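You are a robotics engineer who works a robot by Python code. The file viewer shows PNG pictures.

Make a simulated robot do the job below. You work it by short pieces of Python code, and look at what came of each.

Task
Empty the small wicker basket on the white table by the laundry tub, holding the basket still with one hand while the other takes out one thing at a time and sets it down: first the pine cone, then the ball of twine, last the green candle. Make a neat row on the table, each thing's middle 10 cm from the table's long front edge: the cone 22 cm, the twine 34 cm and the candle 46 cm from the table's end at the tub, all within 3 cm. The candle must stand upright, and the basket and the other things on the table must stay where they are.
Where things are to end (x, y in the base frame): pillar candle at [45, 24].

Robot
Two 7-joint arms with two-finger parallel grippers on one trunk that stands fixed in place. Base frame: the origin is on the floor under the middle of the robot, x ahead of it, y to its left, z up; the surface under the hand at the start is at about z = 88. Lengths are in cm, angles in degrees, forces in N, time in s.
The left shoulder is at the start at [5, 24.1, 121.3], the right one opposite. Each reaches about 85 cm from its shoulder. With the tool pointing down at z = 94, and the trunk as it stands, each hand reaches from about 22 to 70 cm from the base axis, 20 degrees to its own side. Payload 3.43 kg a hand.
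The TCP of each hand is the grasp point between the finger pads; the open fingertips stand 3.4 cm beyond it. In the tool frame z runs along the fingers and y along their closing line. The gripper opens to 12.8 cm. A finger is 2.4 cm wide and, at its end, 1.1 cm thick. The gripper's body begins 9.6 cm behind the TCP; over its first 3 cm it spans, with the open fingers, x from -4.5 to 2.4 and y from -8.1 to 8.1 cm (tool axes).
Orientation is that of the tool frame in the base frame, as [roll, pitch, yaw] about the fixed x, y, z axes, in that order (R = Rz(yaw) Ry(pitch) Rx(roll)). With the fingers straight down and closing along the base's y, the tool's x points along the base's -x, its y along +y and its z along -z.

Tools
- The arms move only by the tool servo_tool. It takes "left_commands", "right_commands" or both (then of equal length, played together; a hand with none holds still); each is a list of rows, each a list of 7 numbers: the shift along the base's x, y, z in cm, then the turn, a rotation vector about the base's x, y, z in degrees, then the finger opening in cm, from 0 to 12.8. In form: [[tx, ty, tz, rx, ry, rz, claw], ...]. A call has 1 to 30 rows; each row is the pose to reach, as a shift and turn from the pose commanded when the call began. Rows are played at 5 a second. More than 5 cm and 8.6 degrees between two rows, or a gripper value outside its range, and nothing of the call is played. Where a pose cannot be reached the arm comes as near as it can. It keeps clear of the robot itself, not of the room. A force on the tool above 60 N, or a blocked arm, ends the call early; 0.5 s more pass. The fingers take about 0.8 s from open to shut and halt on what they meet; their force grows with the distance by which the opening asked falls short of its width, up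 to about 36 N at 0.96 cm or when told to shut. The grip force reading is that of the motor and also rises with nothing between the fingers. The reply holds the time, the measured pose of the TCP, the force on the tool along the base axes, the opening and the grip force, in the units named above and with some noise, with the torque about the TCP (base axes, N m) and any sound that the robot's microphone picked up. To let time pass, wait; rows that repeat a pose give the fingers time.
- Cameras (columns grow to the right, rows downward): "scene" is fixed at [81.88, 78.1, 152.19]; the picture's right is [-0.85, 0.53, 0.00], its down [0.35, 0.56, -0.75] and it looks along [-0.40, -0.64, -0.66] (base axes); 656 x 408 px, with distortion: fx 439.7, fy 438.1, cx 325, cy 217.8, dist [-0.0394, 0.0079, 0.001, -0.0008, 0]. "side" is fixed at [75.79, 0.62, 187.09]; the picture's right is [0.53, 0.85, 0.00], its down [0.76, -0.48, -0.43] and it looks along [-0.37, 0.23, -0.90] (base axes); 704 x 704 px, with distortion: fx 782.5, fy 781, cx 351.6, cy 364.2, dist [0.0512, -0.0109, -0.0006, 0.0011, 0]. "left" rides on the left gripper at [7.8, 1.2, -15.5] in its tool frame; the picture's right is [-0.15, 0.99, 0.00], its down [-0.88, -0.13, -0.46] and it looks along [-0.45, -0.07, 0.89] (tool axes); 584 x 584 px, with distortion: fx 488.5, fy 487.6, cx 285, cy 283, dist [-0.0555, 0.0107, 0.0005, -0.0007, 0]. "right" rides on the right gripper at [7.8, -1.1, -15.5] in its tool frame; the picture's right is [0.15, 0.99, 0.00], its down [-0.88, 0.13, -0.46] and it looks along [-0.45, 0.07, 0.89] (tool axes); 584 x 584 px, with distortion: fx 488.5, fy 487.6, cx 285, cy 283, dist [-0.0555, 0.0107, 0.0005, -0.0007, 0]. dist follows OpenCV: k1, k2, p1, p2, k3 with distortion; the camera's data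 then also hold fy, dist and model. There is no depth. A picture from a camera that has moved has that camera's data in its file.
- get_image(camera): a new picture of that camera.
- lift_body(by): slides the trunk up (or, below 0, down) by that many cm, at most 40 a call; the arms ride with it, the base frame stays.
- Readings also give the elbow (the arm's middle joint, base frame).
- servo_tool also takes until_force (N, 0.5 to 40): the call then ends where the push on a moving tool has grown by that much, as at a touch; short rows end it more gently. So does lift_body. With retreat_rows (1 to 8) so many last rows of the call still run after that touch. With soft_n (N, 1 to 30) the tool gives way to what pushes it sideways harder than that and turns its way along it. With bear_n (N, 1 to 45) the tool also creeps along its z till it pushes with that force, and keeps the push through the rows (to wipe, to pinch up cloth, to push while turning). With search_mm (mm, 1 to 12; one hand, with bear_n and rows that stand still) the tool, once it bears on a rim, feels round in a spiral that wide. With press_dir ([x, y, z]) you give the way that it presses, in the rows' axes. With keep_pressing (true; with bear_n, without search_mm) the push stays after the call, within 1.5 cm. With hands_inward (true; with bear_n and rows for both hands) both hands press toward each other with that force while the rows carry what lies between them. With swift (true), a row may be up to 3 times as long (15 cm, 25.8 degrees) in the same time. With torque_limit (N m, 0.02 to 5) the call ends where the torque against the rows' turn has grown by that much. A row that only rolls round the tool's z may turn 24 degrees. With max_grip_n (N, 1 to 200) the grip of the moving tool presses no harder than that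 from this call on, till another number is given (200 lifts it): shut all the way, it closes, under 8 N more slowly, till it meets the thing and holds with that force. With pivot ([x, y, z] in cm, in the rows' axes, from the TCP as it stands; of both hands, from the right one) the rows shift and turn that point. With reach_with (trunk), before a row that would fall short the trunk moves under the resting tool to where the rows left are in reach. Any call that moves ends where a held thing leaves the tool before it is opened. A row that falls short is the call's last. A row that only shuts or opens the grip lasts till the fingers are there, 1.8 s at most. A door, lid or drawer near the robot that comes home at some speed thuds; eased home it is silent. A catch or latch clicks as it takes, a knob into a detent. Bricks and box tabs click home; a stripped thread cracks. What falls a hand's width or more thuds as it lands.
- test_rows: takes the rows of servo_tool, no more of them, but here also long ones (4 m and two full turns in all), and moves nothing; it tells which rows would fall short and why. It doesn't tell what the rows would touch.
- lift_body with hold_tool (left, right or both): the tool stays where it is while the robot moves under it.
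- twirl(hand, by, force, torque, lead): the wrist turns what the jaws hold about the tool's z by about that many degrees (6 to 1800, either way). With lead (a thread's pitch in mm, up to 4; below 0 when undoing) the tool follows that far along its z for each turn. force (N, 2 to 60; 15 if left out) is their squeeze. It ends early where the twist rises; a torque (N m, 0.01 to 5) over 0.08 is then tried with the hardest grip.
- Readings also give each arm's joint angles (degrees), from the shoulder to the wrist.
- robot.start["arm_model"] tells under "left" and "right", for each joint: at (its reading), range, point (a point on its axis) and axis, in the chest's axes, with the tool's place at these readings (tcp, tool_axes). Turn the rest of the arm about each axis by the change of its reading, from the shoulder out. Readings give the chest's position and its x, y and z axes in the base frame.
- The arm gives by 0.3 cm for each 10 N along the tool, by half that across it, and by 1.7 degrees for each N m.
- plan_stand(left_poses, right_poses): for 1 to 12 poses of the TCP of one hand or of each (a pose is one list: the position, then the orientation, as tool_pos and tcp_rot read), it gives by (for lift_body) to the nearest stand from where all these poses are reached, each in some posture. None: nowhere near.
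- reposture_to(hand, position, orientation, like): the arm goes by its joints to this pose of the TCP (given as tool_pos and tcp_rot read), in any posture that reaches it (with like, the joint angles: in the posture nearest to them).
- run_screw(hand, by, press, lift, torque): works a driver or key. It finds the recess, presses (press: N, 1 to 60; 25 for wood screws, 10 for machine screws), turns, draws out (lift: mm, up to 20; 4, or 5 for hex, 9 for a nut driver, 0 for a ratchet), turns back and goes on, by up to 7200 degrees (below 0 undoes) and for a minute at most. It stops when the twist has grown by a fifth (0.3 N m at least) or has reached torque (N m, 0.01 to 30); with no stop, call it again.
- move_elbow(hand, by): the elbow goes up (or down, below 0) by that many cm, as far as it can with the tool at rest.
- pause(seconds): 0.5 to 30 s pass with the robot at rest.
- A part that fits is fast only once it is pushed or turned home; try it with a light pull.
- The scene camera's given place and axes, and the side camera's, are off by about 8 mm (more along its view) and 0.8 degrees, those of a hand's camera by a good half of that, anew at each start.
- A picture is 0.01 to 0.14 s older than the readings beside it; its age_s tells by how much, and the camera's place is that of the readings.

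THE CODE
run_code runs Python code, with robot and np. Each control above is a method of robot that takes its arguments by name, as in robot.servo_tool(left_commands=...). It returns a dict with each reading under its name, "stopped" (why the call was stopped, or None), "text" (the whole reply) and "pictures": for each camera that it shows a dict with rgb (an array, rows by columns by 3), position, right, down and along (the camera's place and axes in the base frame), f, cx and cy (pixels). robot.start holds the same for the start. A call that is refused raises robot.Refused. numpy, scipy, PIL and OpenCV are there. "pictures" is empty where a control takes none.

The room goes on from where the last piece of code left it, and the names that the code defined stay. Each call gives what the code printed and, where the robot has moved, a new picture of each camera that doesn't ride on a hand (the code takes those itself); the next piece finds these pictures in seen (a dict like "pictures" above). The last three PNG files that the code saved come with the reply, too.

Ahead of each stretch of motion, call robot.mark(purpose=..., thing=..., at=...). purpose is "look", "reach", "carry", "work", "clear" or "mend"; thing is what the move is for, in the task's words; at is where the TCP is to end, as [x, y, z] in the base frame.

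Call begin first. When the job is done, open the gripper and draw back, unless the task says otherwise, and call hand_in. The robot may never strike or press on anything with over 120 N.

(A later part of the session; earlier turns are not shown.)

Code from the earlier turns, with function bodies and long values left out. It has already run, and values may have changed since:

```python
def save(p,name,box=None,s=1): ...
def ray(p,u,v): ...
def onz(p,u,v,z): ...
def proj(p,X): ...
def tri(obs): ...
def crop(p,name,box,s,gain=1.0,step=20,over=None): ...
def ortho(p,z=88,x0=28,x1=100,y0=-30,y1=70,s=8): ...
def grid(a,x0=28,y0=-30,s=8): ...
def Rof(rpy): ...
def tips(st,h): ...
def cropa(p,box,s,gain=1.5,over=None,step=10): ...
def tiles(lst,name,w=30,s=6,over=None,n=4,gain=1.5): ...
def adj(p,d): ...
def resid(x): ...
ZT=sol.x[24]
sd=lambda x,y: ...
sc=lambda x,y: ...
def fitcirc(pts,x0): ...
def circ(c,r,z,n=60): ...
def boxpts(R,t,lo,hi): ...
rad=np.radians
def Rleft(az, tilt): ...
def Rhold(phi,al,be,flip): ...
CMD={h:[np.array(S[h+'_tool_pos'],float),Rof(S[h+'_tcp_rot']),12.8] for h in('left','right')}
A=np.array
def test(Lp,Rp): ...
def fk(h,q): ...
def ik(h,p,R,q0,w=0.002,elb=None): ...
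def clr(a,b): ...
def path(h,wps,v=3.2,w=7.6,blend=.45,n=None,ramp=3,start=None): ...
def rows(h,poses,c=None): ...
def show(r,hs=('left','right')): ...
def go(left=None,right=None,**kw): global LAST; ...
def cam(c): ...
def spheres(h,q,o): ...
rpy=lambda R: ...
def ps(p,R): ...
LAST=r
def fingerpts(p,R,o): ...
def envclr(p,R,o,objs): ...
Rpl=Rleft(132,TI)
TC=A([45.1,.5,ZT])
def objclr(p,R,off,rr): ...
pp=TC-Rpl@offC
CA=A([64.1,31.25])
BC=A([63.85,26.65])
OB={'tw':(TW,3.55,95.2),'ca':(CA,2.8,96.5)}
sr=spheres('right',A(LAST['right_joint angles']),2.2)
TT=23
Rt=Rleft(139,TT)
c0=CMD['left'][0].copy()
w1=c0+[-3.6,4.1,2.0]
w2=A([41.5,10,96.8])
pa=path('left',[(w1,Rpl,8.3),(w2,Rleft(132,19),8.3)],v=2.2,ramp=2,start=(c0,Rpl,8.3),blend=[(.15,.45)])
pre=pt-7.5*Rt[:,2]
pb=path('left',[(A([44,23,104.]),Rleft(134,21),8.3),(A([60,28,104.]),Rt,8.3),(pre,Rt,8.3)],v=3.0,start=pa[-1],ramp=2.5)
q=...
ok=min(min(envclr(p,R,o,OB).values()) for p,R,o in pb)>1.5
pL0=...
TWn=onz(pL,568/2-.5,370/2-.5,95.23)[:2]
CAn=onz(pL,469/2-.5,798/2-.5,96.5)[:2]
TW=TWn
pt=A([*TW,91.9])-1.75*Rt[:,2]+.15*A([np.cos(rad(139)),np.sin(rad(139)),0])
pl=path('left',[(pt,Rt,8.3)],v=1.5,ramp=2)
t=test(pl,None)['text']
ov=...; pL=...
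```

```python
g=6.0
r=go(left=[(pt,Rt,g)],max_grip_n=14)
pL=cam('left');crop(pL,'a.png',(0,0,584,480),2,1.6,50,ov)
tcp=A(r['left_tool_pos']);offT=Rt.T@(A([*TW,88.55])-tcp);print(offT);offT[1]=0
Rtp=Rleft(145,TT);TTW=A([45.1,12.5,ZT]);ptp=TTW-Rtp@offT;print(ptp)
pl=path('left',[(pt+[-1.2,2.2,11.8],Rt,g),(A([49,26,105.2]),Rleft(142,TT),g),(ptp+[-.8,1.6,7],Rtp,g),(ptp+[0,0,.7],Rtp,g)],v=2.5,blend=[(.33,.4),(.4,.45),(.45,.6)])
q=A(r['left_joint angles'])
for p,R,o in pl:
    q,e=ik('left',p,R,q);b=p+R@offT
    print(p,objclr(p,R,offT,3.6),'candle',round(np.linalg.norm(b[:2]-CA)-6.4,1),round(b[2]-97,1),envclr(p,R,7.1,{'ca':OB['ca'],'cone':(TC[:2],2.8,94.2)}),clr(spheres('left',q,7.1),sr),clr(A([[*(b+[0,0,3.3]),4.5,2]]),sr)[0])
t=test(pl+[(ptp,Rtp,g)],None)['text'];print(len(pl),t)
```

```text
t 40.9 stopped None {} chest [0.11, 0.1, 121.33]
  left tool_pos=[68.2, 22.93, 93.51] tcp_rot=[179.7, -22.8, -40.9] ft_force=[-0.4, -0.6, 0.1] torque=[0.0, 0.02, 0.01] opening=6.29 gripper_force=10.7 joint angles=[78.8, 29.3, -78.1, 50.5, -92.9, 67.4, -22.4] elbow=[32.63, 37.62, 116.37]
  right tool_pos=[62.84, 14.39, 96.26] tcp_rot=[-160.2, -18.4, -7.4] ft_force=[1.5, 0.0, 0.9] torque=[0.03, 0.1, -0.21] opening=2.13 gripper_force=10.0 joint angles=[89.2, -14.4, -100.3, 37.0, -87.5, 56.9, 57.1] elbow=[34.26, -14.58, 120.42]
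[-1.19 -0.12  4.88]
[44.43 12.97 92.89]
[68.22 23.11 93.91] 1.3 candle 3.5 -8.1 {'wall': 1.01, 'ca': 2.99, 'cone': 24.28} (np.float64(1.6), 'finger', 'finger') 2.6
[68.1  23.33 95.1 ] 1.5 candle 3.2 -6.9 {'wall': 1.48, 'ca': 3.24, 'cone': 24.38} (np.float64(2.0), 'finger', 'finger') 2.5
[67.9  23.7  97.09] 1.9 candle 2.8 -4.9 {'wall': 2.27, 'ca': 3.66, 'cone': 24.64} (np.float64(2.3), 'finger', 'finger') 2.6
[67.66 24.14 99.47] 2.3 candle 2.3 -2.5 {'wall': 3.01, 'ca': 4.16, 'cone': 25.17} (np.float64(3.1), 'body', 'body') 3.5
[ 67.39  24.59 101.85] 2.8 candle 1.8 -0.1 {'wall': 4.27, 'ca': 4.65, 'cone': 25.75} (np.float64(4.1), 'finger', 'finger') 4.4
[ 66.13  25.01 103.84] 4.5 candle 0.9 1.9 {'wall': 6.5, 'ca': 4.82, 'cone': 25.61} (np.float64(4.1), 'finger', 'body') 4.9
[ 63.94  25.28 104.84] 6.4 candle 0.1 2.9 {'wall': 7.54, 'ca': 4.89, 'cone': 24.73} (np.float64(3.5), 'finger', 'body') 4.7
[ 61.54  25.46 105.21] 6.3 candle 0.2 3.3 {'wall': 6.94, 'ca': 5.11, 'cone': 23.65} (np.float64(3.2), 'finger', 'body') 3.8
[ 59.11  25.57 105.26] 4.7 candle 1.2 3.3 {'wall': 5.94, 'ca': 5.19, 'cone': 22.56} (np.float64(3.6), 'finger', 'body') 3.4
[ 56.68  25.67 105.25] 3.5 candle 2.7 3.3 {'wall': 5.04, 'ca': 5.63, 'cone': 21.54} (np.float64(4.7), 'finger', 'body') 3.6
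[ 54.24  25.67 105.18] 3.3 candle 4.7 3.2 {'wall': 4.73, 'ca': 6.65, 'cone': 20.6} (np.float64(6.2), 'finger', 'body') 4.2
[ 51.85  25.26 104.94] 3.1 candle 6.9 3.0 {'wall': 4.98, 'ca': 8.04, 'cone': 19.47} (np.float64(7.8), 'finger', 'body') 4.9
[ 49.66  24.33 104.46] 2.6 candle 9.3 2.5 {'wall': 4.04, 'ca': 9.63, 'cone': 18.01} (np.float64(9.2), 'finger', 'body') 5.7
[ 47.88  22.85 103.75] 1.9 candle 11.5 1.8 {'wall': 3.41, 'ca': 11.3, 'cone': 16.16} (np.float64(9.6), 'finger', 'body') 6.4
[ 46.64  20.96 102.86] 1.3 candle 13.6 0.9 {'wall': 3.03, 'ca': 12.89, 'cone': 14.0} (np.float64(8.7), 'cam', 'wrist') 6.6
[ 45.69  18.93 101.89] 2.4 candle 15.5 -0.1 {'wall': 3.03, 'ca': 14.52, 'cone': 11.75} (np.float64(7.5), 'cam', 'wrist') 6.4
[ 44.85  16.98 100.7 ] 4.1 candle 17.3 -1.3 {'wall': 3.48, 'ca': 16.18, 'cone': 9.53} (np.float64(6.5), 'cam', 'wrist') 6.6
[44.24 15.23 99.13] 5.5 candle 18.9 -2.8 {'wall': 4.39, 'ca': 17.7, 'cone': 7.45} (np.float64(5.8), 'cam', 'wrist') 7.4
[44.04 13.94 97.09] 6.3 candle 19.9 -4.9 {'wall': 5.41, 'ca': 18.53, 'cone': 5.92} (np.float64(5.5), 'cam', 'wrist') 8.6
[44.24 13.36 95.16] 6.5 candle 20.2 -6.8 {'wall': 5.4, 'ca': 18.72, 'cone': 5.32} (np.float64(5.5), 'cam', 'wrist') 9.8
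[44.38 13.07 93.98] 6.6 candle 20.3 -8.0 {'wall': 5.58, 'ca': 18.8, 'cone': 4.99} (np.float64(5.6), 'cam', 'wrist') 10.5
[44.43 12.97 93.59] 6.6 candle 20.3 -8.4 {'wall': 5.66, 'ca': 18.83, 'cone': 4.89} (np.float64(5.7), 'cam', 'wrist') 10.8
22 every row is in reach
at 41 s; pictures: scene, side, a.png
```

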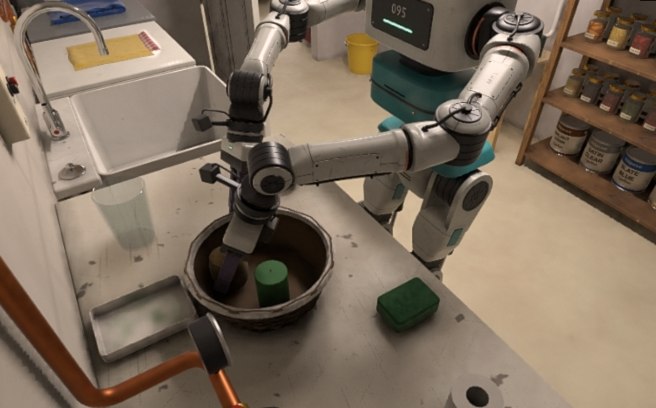

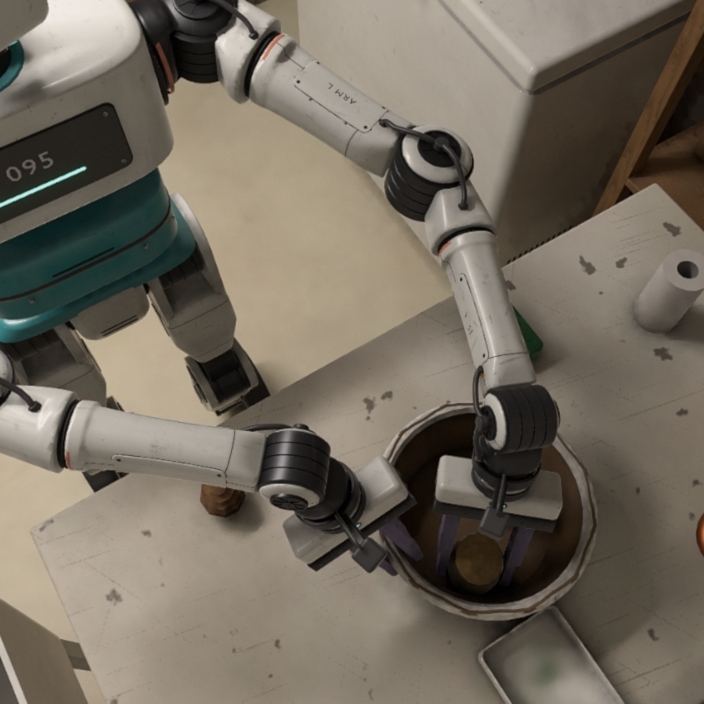

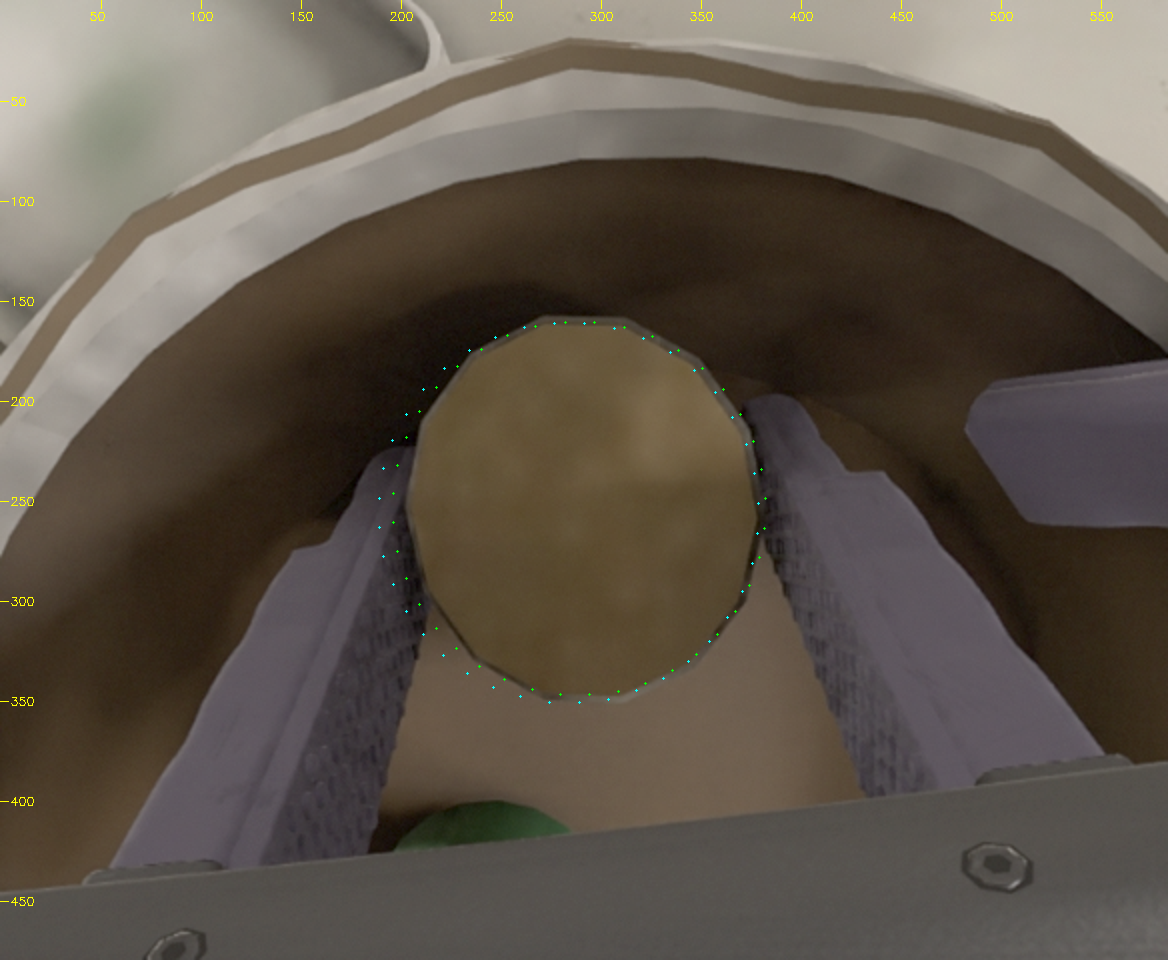

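```python
pl=path('left',[(pt+[-1.2,2.2,11.8],Rt,g),(A([47,25.5,105.6]),Rleft(142,TT),g),(ptp+[-.6,1.4,7],Rtp,g),(ptp+[0,0,.7],Rtp,g)],v=2.5,blend=[(.33,.4),(.4,.45),(.45,.6)])
t=test(pl+[(ptp,Rtp,g)],None)['text'];print(len(pl),t,[objclr(p,R,offT,3.6) for p,R,o in pl])
if 'every row' in t:
    robot.mark(purpose='carry',thing='ball of twine',at=ptp.tolist())
    r=go(left=pl)
    if not r['stopped'] and r['left_gripper_force']>7:
        r=go(left=[(ptp+[0,0,z],Rtp,g) for z in(.4,.15,-.05,-.2,-.35,-.5,-.65)],until_force=2.5)
    pL=cam('left');pC=cam('scene')
    ov=[(circ(TTW,2.97,ZT+6.7,40),(0,255,255)),(circ(TTW,3,ZT,30),(0,255,0)),(circ(BC,11.4,96.1,120),(255,0,0)),(circ(CA,2.78,96.5,40),(255,255,0))]
    crop(pL,'a.png',(0,0,584,480),1,1.5,50,ov);crop(pC,'b.png',(170,130,370,340),5,1.4,20,ov)
```

```text
22 every row is in reach [1.3, 1.5, 1.9, 2.4, 2.9, 4.7, 6.4, 6.0, 4.6, 3.6, 3.6, 3.5, 3.1, 2.5, 2.1, 2.9, 4.3, 5.5, 6.3, 6.5, 6.6, 6.6]
t 45.7 stopped None {} chest [0.04, -0.02, 121.21]
  left tool_pos=[44.38, 13.0, 93.54] tcp_rot=[179.9, -22.9, -34.8] ft_force=[0.8, -0.3, -1.6] torque=[-0.01, 0.01, 0.01] opening=6.11 gripper_force=5.1 joint angles=[76.4, 49.3, -86.5, 122.4, -115.8, 71.0, 40.7] elbow=[26.17, 46.38, 116.32]
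  right tool_pos=[62.84, 14.39, 96.26] tcp_rot=[-160.2, -18.4, -7.4] ft_force=[0.6, 0.6, 0.5] torque=[0.04, 0.11, -0.23] opening=2.12 gripper_force=10.2 joint angles=[89.3, -14.3, -100.3, 37.1, -87.4, 57.0, 57.1] elbow=[34.26, -14.58, 120.42]
at 46 s; pictures: scene, side, a.png, b.png
```

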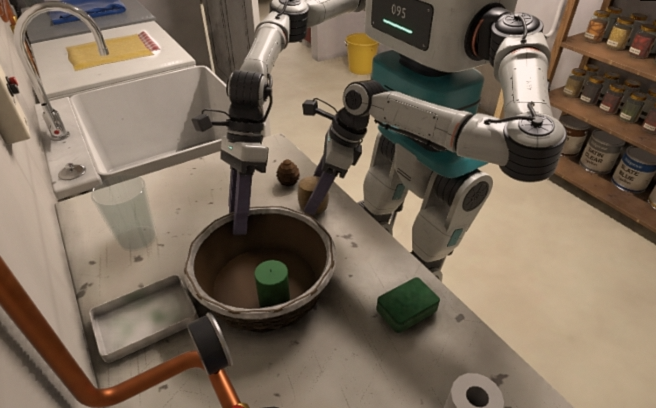

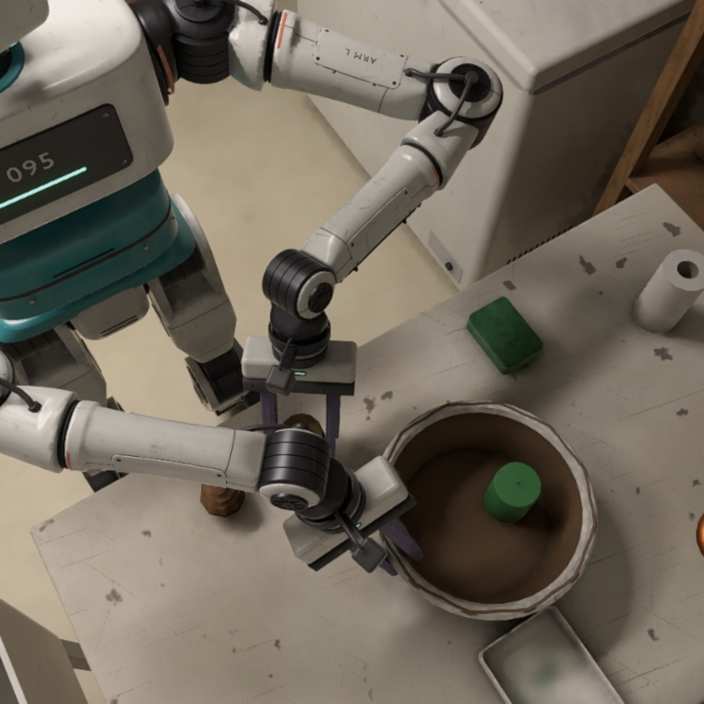

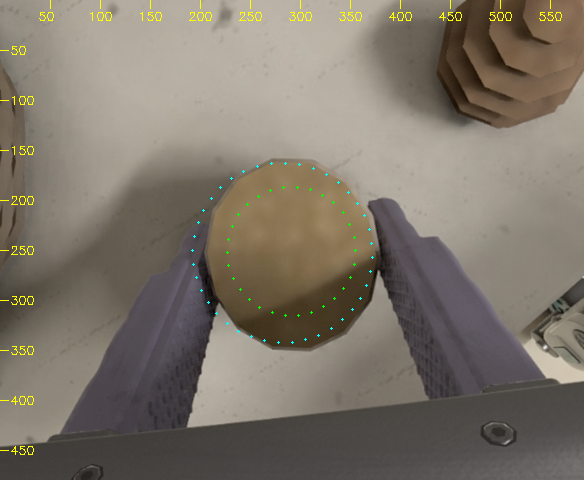

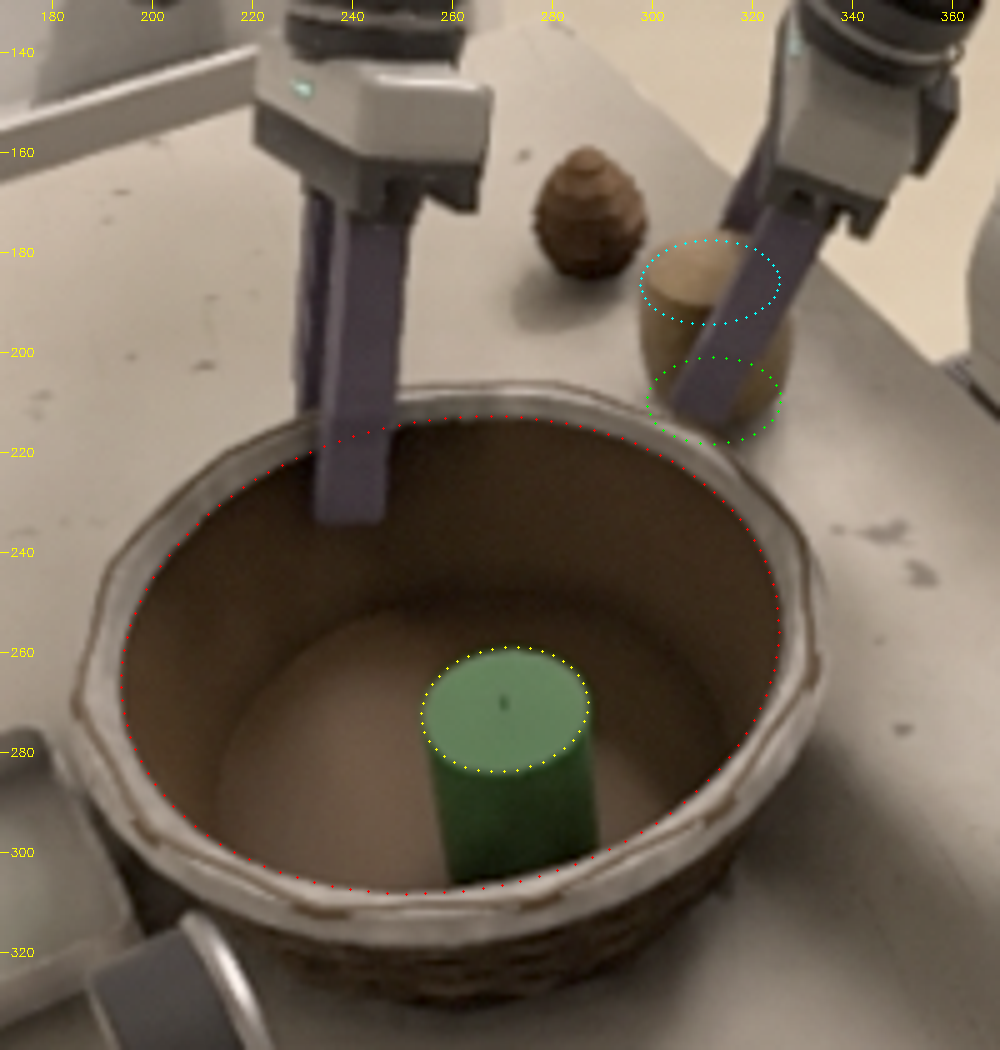

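```python
r=go(left=[(ptp+[0,0,z],Rtp,g) for z in(.4,.15,-.05,-.2,-.35,-.5)],until_force=2.5)
CA=A([64.17,31.12]);OB={'ca':(CA,2.8,96.5)}
q=A(r['left_joint angles'])
for az in(120,135,150):
    R=Rleft(az,17);p=A([*CA,92.5])-1.3*R[:,2];q2,e=ik('left',p,R,q)
    print(az,envclr(p,R,7.4,OB),envclr(p+[-.5,0,4],R,7.4,OB),q2.round(),clr(spheres('left',q2,7.4),sr))
```

```text
t 47.2 stopped stopped in row 5 (left hand): the force on the tool changed by as much as was asked; the commanded pose now lies on the row's line, as far along as the tool got {} chest [0.03, -0.02, 121.21]
  left tool_pos=[44.23, 12.8, 92.95] tcp_rot=[179.7, -23.0, -34.9] ft_force=[0.5, 0.0, 1.3] torque=[-0.02, -0.04, -0.01] opening=6.11 gripper_force=5.5 joint angles=[75.6, 49.2, -86.8, 122.1, -116.7, 70.4, 40.7] elbow=[26.29, 46.1, 115.82]
  right tool_pos=[62.88, 14.53, 96.15] tcp_rot=[-160.0, -18.1, -7.8] ft_force=[0.2, 0.3, -0.7] torque=[0.0, 0.08, -0.2] opening=2.13 gripper_force=9.5 joint angles=[89.2, -14.5, -100.1, 36.5, -87.2, 57.2, 57.0] elbow=[34.27, -14.63, 120.58]
120 {'wall': 1.59, 'ca': 0.9} {'wall': 2.76, 'ca': 0.47} [ 78.  36. -72.  48. -91.  80. -51.] (np.float64(9.6), 'cam', 'body')
135 {'wall': 1.18, 'ca': 0.9} {'wall': 2.35, 'ca': 0.55} [ 78.  40. -75.  57. -93.  76. -30.] (np.float64(9.6), 'body', 'body')
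150 {'wall': 0.85, 'ca': 0.9} {'wall': 2.05, 'ca': 0.65} [ 78.  42. -77.  63. -97.  73. -10.] (np.float64(8.2), 'body', 'body')
at 47 s; pictures: scene, side
```

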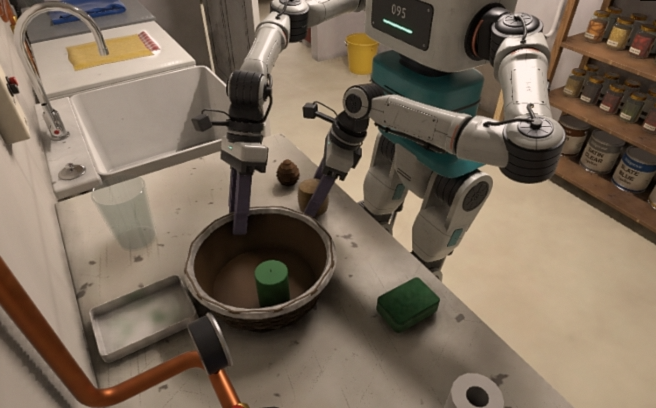

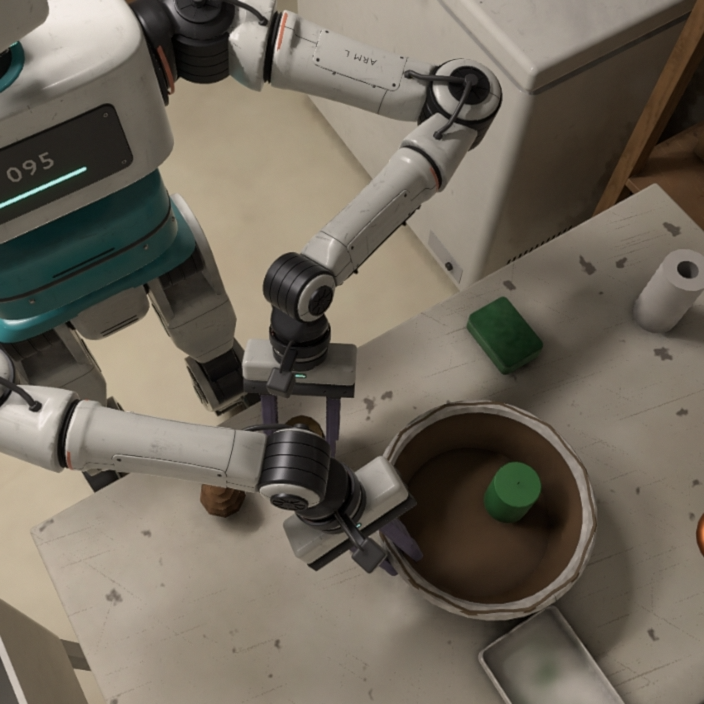

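```python
TK=17;Rk=Rleft(140,TK);pk=A([*CA,92.5])-1.3*Rk[:,2]
c0=CMD['left'][0].copy();CMD['left'][1]=Rtp
w1=c0-8*Rtp[:,2]
pa=path('left',[(w1,Rtp,9.2)],v=2.4,ramp=2,start=(c0,Rtp,9.2))
pre=pk-8*Rk[:,2]
pb=path('left',[(A([44.5,21,105.]),Rleft(143,21),8.4),(A([58.5,32,105.]),Rk,7.4),(pre,Rk,7.4)],v=3.0,start=pa[-1],ramp=2.5)
OB2={**OB,'tw':(A([44.9,12.3]),3.55,94.7),'cone':(TC[:2],2.8,94.2)}
for p,R,o in pa+pb:
    q,e=ik('left',p,R,q);print(p,envclr(p,R,o,OB2),clr(spheres('left',q,o),sr))
t=test(pa+pb+[(pk,Rk,7.4)],None)['text'];print(len(pa),len(pb),t)
ok=min(min(envclr(p,R,o,OB2).values()) for p,R,o in pb)>1.4
if 'every row' in t and ok:
    robot.mark(purpose='clear',thing='ball of twine',at=w1.tolist())
    r=go(left=[(c0,Rtp,9.2)])
    pL0=cam('left')
    if r['left_opening']>8.7:
        r=go(left=pa)
        pL1=cam('left')
        robot.mark(purpose='reach',thing='green candle',at=pk.tolist())
        r=go(left=pb)
    pL=cam('left')
    ov=[(circ(BC,11.4,96.1,120),(255,0,0)),(circ(CA,2.78,96.5,40),(255,255,0))]
    crop(pL1,'b.png',(0,0,584,480),1,1.5,50);crop(pL,'a.png',(0,0,584,480),2,1.6,50,ov)
```

```text
[44.07 12.91 93.41] {'wall': 5.1, 'ca': 18.09, 'tw': 1.02, 'cone': 4.22} (np.float64(6.1), 'cam', 'wrist')
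[43.59 13.25 94.79] {'wall': 5.11, 'ca': 18.25, 'tw': 1.02, 'cone': 4.69} (np.float64(6.1), 'cam', 'wrist')
[42.95 13.7  96.63] {'wall': 5.52, 'ca': 18.49, 'tw': 1.02, 'cone': 5.34} (np.float64(6.4), 'cam', 'wrist')
[42.31 14.14 98.47] {'wall': 5.65, 'ca': 18.84, 'tw': 1.53, 'cone': 6.23} (np.float64(7.0), 'cam', 'wrist')
[41.83 14.48 99.85] {'wall': 6.0, 'ca': 19.02, 'tw': 2.6, 'cone': 7.18} (np.float64(7.7), 'cam', 'wrist')
[ 41.67  14.59 100.31] {'wall': 6.18, 'ca': 19.1, 'tw': 3.03, 'cone': 7.54} (np.float64(7.9), 'cam', 'wrist')
[ 41.86  15.03 100.63] {'wall': 5.93, 'ca': 18.73, 'tw': 3.11, 'cone': 7.98} (np.float64(7.9), 'cam', 'wrist')
[ 42.44  16.34 101.59] {'wall': 5.35, 'ca': 17.69, 'tw': 3.57, 'cone': 9.37} (np.float64(8.1), 'cam', 'wrist')
[ 43.43  18.53 103.17] {'wall': 5.03, 'ca': 16.13, 'tw': 5.01, 'cone': 11.8} (np.float64(8.7), 'cam', 'wrist')
[ 44.99  20.68 104.21] {'wall': 4.81, 'ca': 14.23, 'tw': 6.14, 'cone': 14.01} (np.float64(9.3), 'cam', 'wrist')
[ 46.96  22.7  104.73] {'wall': 4.53, 'ca': 12.08, 'tw': 7.02, 'cone': 16.02} (np.float64(9.8), 'cam', 'wrist')
[ 49.11  24.59 104.96] {'wall': 4.5, 'ca': 9.92, 'tw': 8.18, 'cone': 18.02} (np.float64(9.7), 'finger', 'body')
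[ 51.35  26.38 105.  ] {'wall': 4.85, 'ca': 7.92, 'tw': 9.77, 'cone': 20.07} (np.float64(8.8), 'finger', 'body')
[ 53.62  28.15 104.98] {'wall': 4.54, 'ca': 6.38, 'tw': 11.76, 'cone': 22.26} (np.float64(8.4), 'finger', 'body')
[ 55.91  29.87 104.81] {'wall': 4.56, 'ca': 5.45, 'tw': 13.97, 'cone': 24.5} (np.float64(8.6), 'finger', 'body')
[ 58.25  31.46 104.36] {'wall': 5.06, 'ca': 4.71, 'tw': 16.2, 'cone': 26.69} (np.float64(9.4), 'finger', 'body')
[ 60.49  32.48 103.  ] {'wall': 3.67, 'ca': 3.34, 'tw': 17.81, 'cone': 28.22} (np.float64(10.4), 'finger', 'body')
[ 61.69  32.77 101.8 ] {'wall': 2.61, 'ca': 2.32, 'tw': 18.48, 'cone': 28.79} (np.float64(10.8), 'finger', 'body')
[ 62.09  32.87 101.39] {'wall': 2.24, 'ca': 2.08, 'tw': 18.73, 'cone': 29.01} (np.float64(11.0), 'finger', 'body')
6 13 every row is in reach
t 48.0 stopped None {} chest [0.04, -0.02, 121.21]
  left tool_pos=[44.24, 12.79, 92.95] tcp_rot=[179.7, -23.0, -35.0] ft_force=[0.6, -0.2, 0.6] torque=[-0.02, 0.02, -0.01] opening=9.27 gripper_force=0.0 joint angles=[75.6, 49.2, -86.8, 122.1, -116.8, 70.4, 40.7] elbow=[26.29, 46.1, 115.82]
  right tool_pos=[62.89, 14.53, 96.15] tcp_rot=[-160.0, -18.1, -7.8] ft_force=[0.6, 1.0, 0.6] torque=[0.02, 0.09, -0.25] opening=2.13 gripper_force=10.6 joint angles=[89.2, -14.6, -100.1, 36.5, -87.2, 57.2, 56.9] elbow=[34.27, -14.63, 120.58]
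t 49.6 stopped None {} chest [0.04, -0.02, 121.21]
  left tool_pos=[41.56, 14.61, 100.3] tcp_rot=[179.7, -23.0, -34.9] ft_force=[0.6, 0.3, 0.6] torque=[0.03, 0.0, -0.02] opening=9.27 gripper_force=0.1 joint angles=[82.6, 54.8, -80.0, 129.9, -105.5, 78.0, 40.6] elbow=[24.34, 48.36, 119.12]
  right tool_pos=[62.89, 14.53, 96.15] tcp_rot=[-160.0, -18.1, -7.8] ft_force=[0.3, 0.4, 1.0] torque=[0.06, 0.11, -0.18] opening=2.12 gripper_force=10.2 joint angles=[89.2, -14.6, -100.1, 36.5, -87.2, 57.2, 56.9] elbow=[34.27, -14.63, 120.58]
t 52.7 stopped None {} chest [0.04, -0.02, 121.16]
  left tool_pos=[62.19, 33.03, 101.32] tcp_rot=[-179.9, -16.8, -40.3] ft_force=[-0.1, -0.5, 0.1] torque=[0.0, 0.05, 0.02] opening=7.33 gripper_force=0.2 joint angles=[86.2, 45.6, -77.5, 64.9, -90.5, 82.1, -21.7] elbow=[28.1, 44.66, 120.11]
  right tool_pos=[62.9, 14.53, 96.15] tcp_rot=[-160.0, -18.1, -7.8] ft_force=[1.4, 0.8, -0.1] torque=[0.04, 0.07, -0.23] opening=2.12 gripper_force=10.2 joint angles=[89.2, -14.5, -100.0, 36.4, -87.1, 57.3, 56.8] elbow=[34.5, -14.45, 120.62]
at 53 s; pictures: scene, side, b.png, a.png
```

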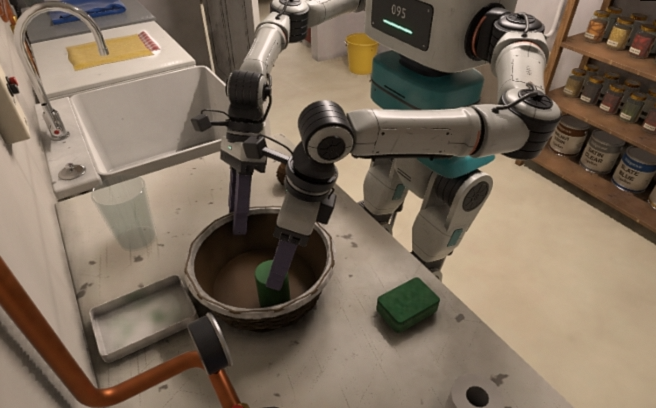

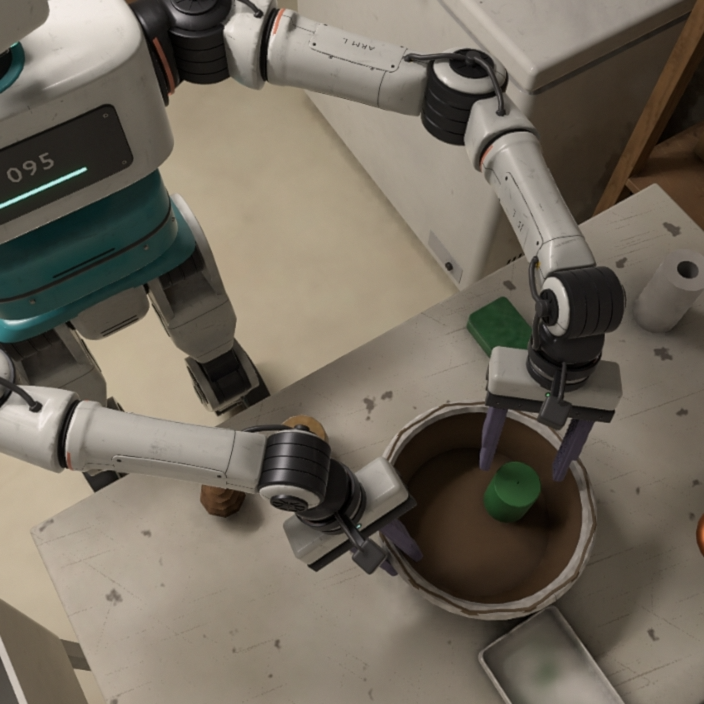

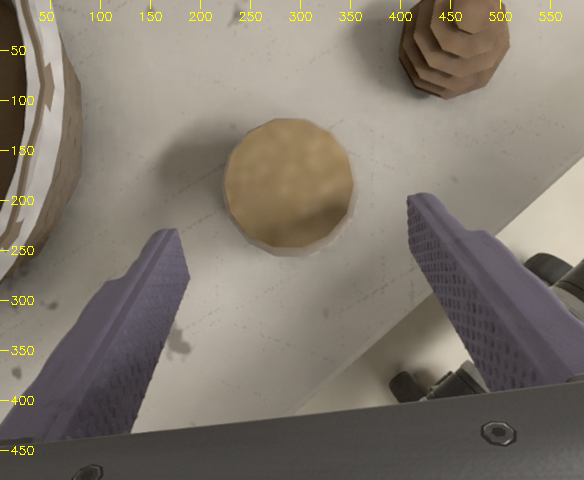

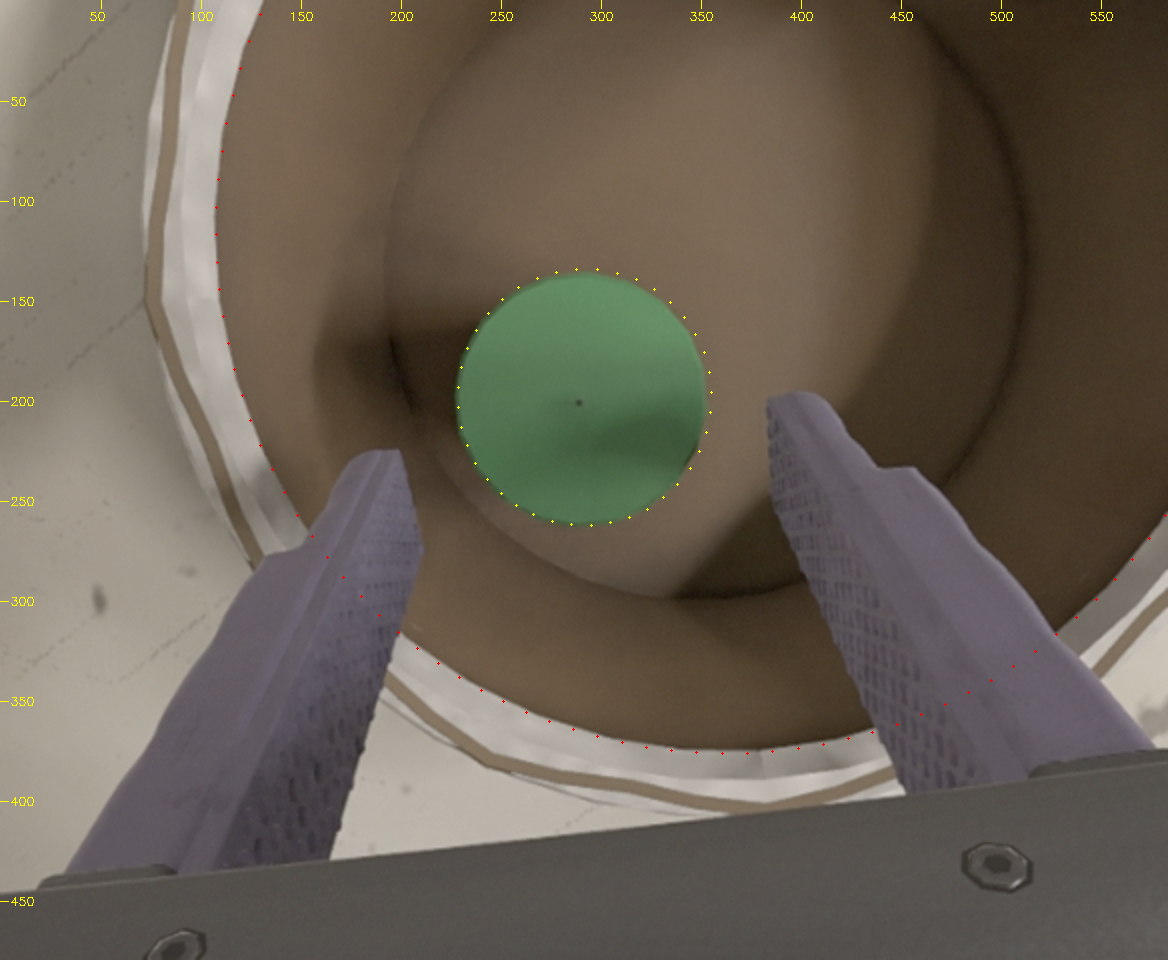

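```python
print('twine',onz(pL1,289,184,ZT+6.7),'edge',onz(pL1,583,153,ZT),onz(pL1,300,408,ZT))
pl=path('left',[(pk-3.5*Rk[:,2]+[.25,-.3,0],Rk,7.4),(pk,Rk,7.4)],v=1.6,ramp=2)
cl=[envclr(p,R,o,OB) for p,R,o in pl];print(cl)
t=test(pl,None)['text'];print(len(pl),t)
g=4.5
if 'every row' in t and min(min(c.values()) for c in cl)>.5:
    robot.mark(purpose='reach',thing='green candle',at=pk.tolist())
    r=go(left=pl)
    pL0=cam('left');a=np.asarray(pL0['rgb']).astype(int);m=(a[...,1]>a[...,0]*1.3)&(a[...,1]>a[...,2]*1.3)&(a[...,1]>25)
    vv,uu=np.nonzero(m);cx=onz(pL0,uu.mean(),vv.mean(),96.5);print('candle seen',cx)
    if not r['stopped'] and np.linalg.norm(r['left_ft_force'])<3 and np.linalg.norm(cx[:2]-CA)<.5:
        r=go(left=[(pk,Rk,g)],max_grip_n=18)
    pL=cam('left');crop(pL,'a.png',(0,0,584,480),2,1.6,50,ov)
```

```text
twine [44.8  12.3  94.63] edge [35.23 -2.   87.93] [35.08 20.75 87.93]
[{'wall': 2.1, 'ca': 1.81}, {'wall': 1.88, 'ca': 1.15}, {'wall': 1.93, 'ca': 0.87}, {'wall': 1.8, 'ca': 0.86}, {'wall': 1.47, 'ca': 0.85}, {'wall': 1.35, 'ca': 0.87}, {'wall': 1.13, 'ca': 0.89}, {'wall': 1.05, 'ca': 0.9}]
8 every row is in reach
t 54.8 stopped None {} chest [0.04, -0.02, 121.16]
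  left tool_pos=[63.98, 31.45, 93.73] tcp_rot=[-179.8, -16.8, -40.3] ft_force=[-0.4, 0.0, 0.3] torque=[-0.03, -0.05, 0.0] opening=7.33 gripper_force=0.0 joint angles=[79.4, 40.5, -78.8, 58.3, -92.4, 73.8, -24.2] elbow=[29.37, 42.68, 116.99]
  right tool_pos=[62.89, 14.53, 96.15] tcp_rot=[-160.0, -18.1, -7.8] ft_force=[1.6, 0.9, 0.5] torque=[0.02, 0.11, -0.2] opening=2.12 gripper_force=10.0 joint angles=[89.2, -14.5, -100.0, 36.4, -87.1, 57.3, 56.8] elbow=[34.5, -14.45, 120.62]
candle seen [64.11 30.96 96.5 ]
t 56.1 stopped None {} chest [0.04, -0.02, 121.16]
  left tool_pos=[64.01, 31.46, 93.7] tcp_rot=[-179.9, -16.8, -40.1] ft_force=[0.4, -0.7, 0.7] torque=[-0.01, 0.04, 0.0] opening=5.55 gripper_force=18.6 joint angles=[79.3, 40.4, -78.8, 58.1, -92.4, 73.8, -24.3] elbow=[29.57, 42.62, 117.18]
  right tool_pos=[62.89, 14.53, 96.15] tcp_rot=[-160.0, -18.1, -7.8] ft_force=[2.1, 0.3, 0.1] torque=[0.03, 0.13, -0.23] opening=2.12 gripper_force=10.3 joint angles=[89.2, -14.5, -100.0, 36.4, -87.1, 57.3, 56.8] elbow=[34.5, -14.45, 120.62]
at 56 s; pictures: scene, side, a.png
```

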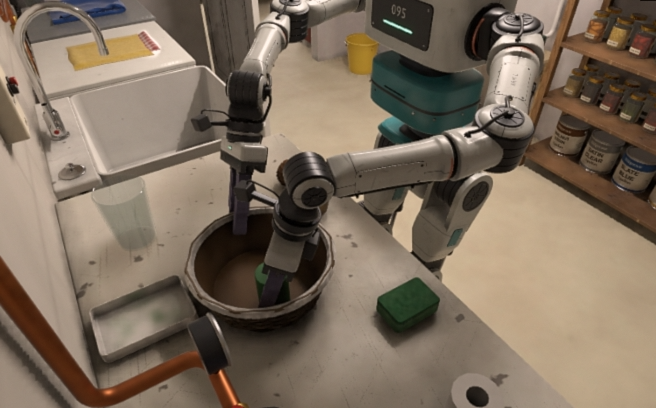

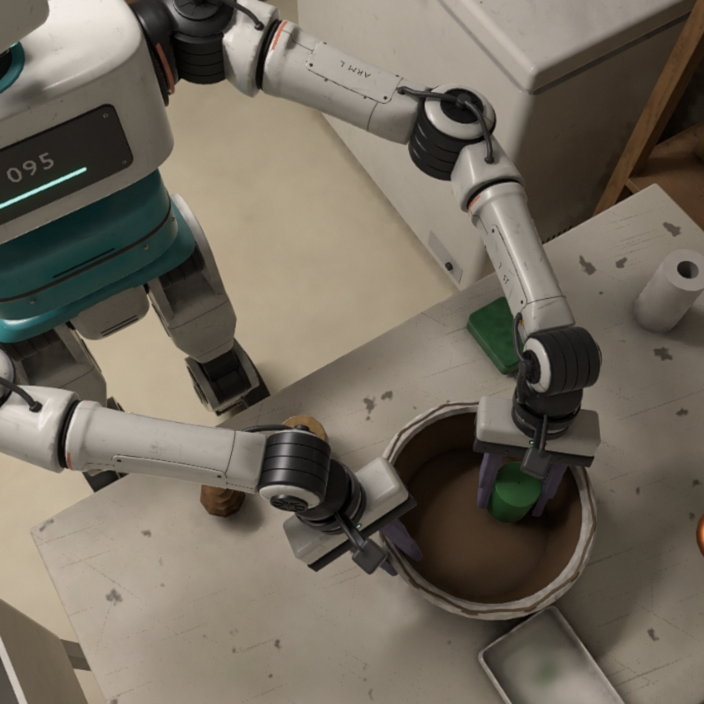

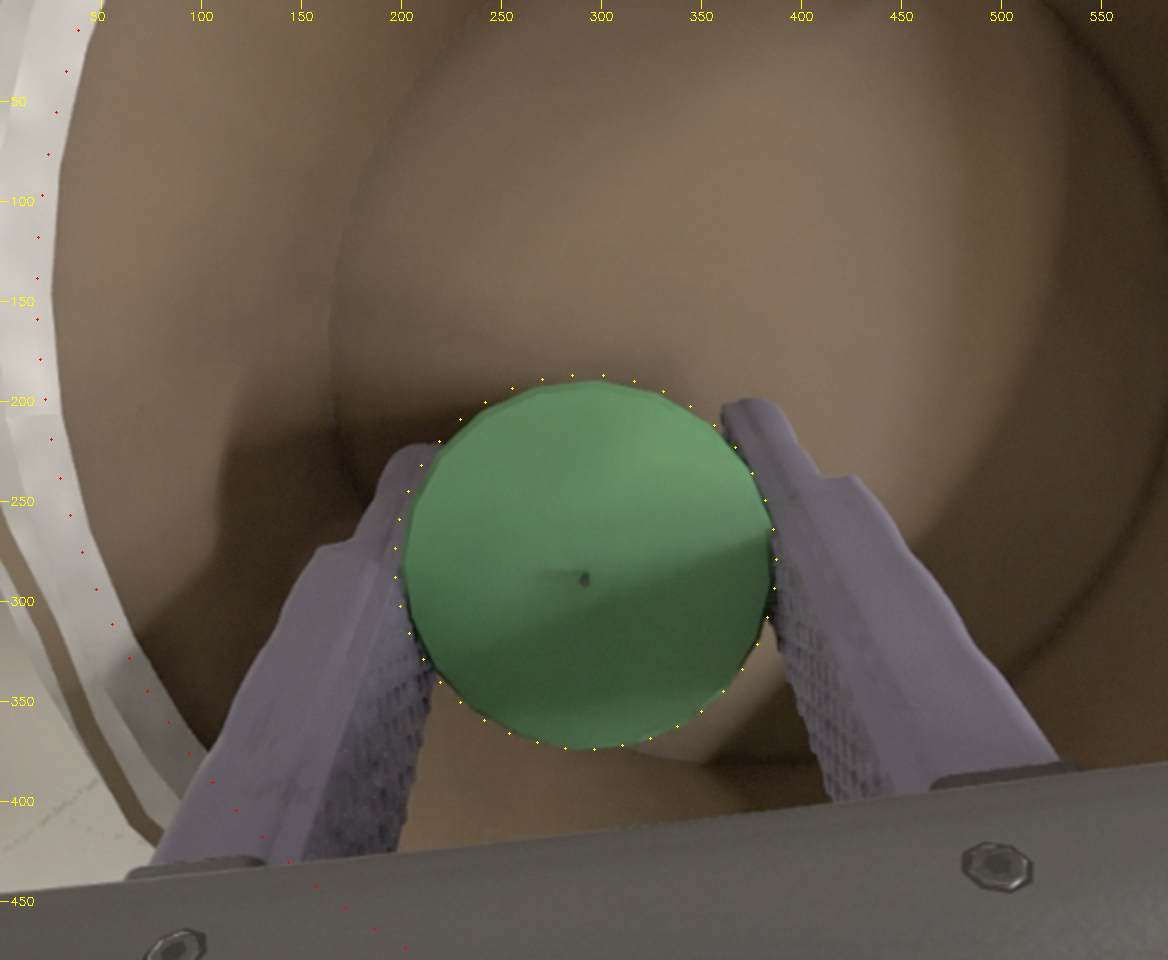

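```python
tcp=A(LAST['left_tool_pos']);offK=Rk.T@(A([*CA,88.55])-tcp);print(offK);offK[1]=0
Rkp=Rleft(168,TK);TCA=A([45.05,24.3,ZT]);pkp=TCA-Rkp@offK;print(pkp)
pl=path('left',[(pk+[-1,-1,12],Rk,g),(pkp+[-.3,.3,12.8],Rkp,g),(pkp+[0,0,.7],Rkp,g)],v=2.4,blend=[(.4,.35),(.3,.4)])
OB2={'tw':(A([44.8,12.3]),3.55,94.7)}
c1=[objclr(p,R,offK,2.8) for p,R,o in pl];c2=[min(envclr(p,R,5.6,OB2).values()) for p,R,o in pl];print(c1,c2,envclr(pkp,Rkp,8.3,OB2))
t=test(pl+[(pkp,Rkp,g)],None)['text'];print(len(pl),t)
if 'every row' in t and min(c1)>1.8 and min(c2)>1:
    robot.mark(purpose='carry',thing='green candle',at=pkp.tolist())
    r=go(left=pl)
    pL0=cam('left')
    if not r['stopped'] and r['left_gripper_force']>10 and r['left_opening']>5.2:
        r=go(left=[(pkp+[0,0,z],Rkp,g) for z in(.4,.15,-.05,-.2,-.35,-.5,-.65)],until_force=3)
    pL=cam('left');pC=cam('scene')
    ov=[(circ(TCA,2.78,ZT+7.95,40),(0,255,255)),(circ(TCA,2.78,ZT,30),(0,255,0)),(circ(BC,11.4,96.1,120),(255,0,0))]
    crop(pL,'a.png',(0,0,584,480),2,1.5,50,ov);crop(pC,'b.png',(170,130,390,340),5,1.4,20,ov)
```

```text
[-1.18  0.16  5.02]
[44.72 24.37 93.08]
[4.0, 4.1, 4.3, 4.5, 4.7, 5.2, 5.2, 4.5, 3.8, 3.8, 3.8, 3.8, 3.4, 3.0, 3.0, 3.0, 2.9, 2.9, 2.9, 2.8] [2.02, 2.44, 2.97, 3.94, 4.78, 6.36, 7.45, 6.75, 5.81, 5.37, 5.4, 5.56, 5.79, 5.33, 4.28, 3.31, 3.45, 3.95, 4.04, 4.03] {'wall': 4.38, 'tw': 2.73}
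20 every row is in reach
t 60.4 stopped None {} chest [0.04, -0.02, 121.18]
  left tool_pos=[44.94, 24.6, 93.63] tcp_rot=[-179.9, -17.2, -12.2] ft_force=[0.3, -0.1, -2.5] torque=[0.01, -0.01, -0.04] opening=5.55 gripper_force=18.1 joint angles=[78.5, 62.1, -86.4, 121.0, -110.9, 75.5, 48.7] elbow=[21.06, 50.59, 118.01]
  right tool_pos=[62.86, 14.57, 96.13] tcp_rot=[-160.1, -18.1, -7.3] ft_force=[-0.2, -0.5, 0.3] torque=[0.02, 0.09, -0.03] opening=1.93 gripper_force=10.5 joint angles=[89.2, -14.6, -100.1, 36.4, -87.2, 57.3, 56.5] elbow=[34.5, -14.45, 120.62]
t 61.7 stopped stopped in row 4 (left hand): the force on the tool changed by as much as was asked; the commanded pose now lies on the row's line, as far along as the tool got {} chest [0.04, -0.02, 121.18]
  left tool_pos=[44.88, 24.56, 93.31] tcp_rot=[-180.0, -17.2, -12.4] ft_force=[-0.3, -0.1, -2.4] torque=[-0.02, -0.03, 0.01] opening=5.55 gripper_force=18.0 joint angles=[77.8, 62.1, -86.7, 120.9, -111.6, 75.0, 48.8] elbow=[20.79, 50.61, 117.87]
  right tool_pos=[62.86, 14.57, 96.13] tcp_rot=[-160.1, -18.1, -7.3] ft_force=[0.5, -0.4, -0.2] torque=[0.0, 0.01, -0.02] opening=1.93 gripper_force=9.6 joint angles=[89.2, -14.6, -100.1, 36.4, -87.2, 57.3, 56.6] elbow=[34.5, -14.45, 120.62]
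at 62 s; pictures: scene, side, a.png, b.png
```

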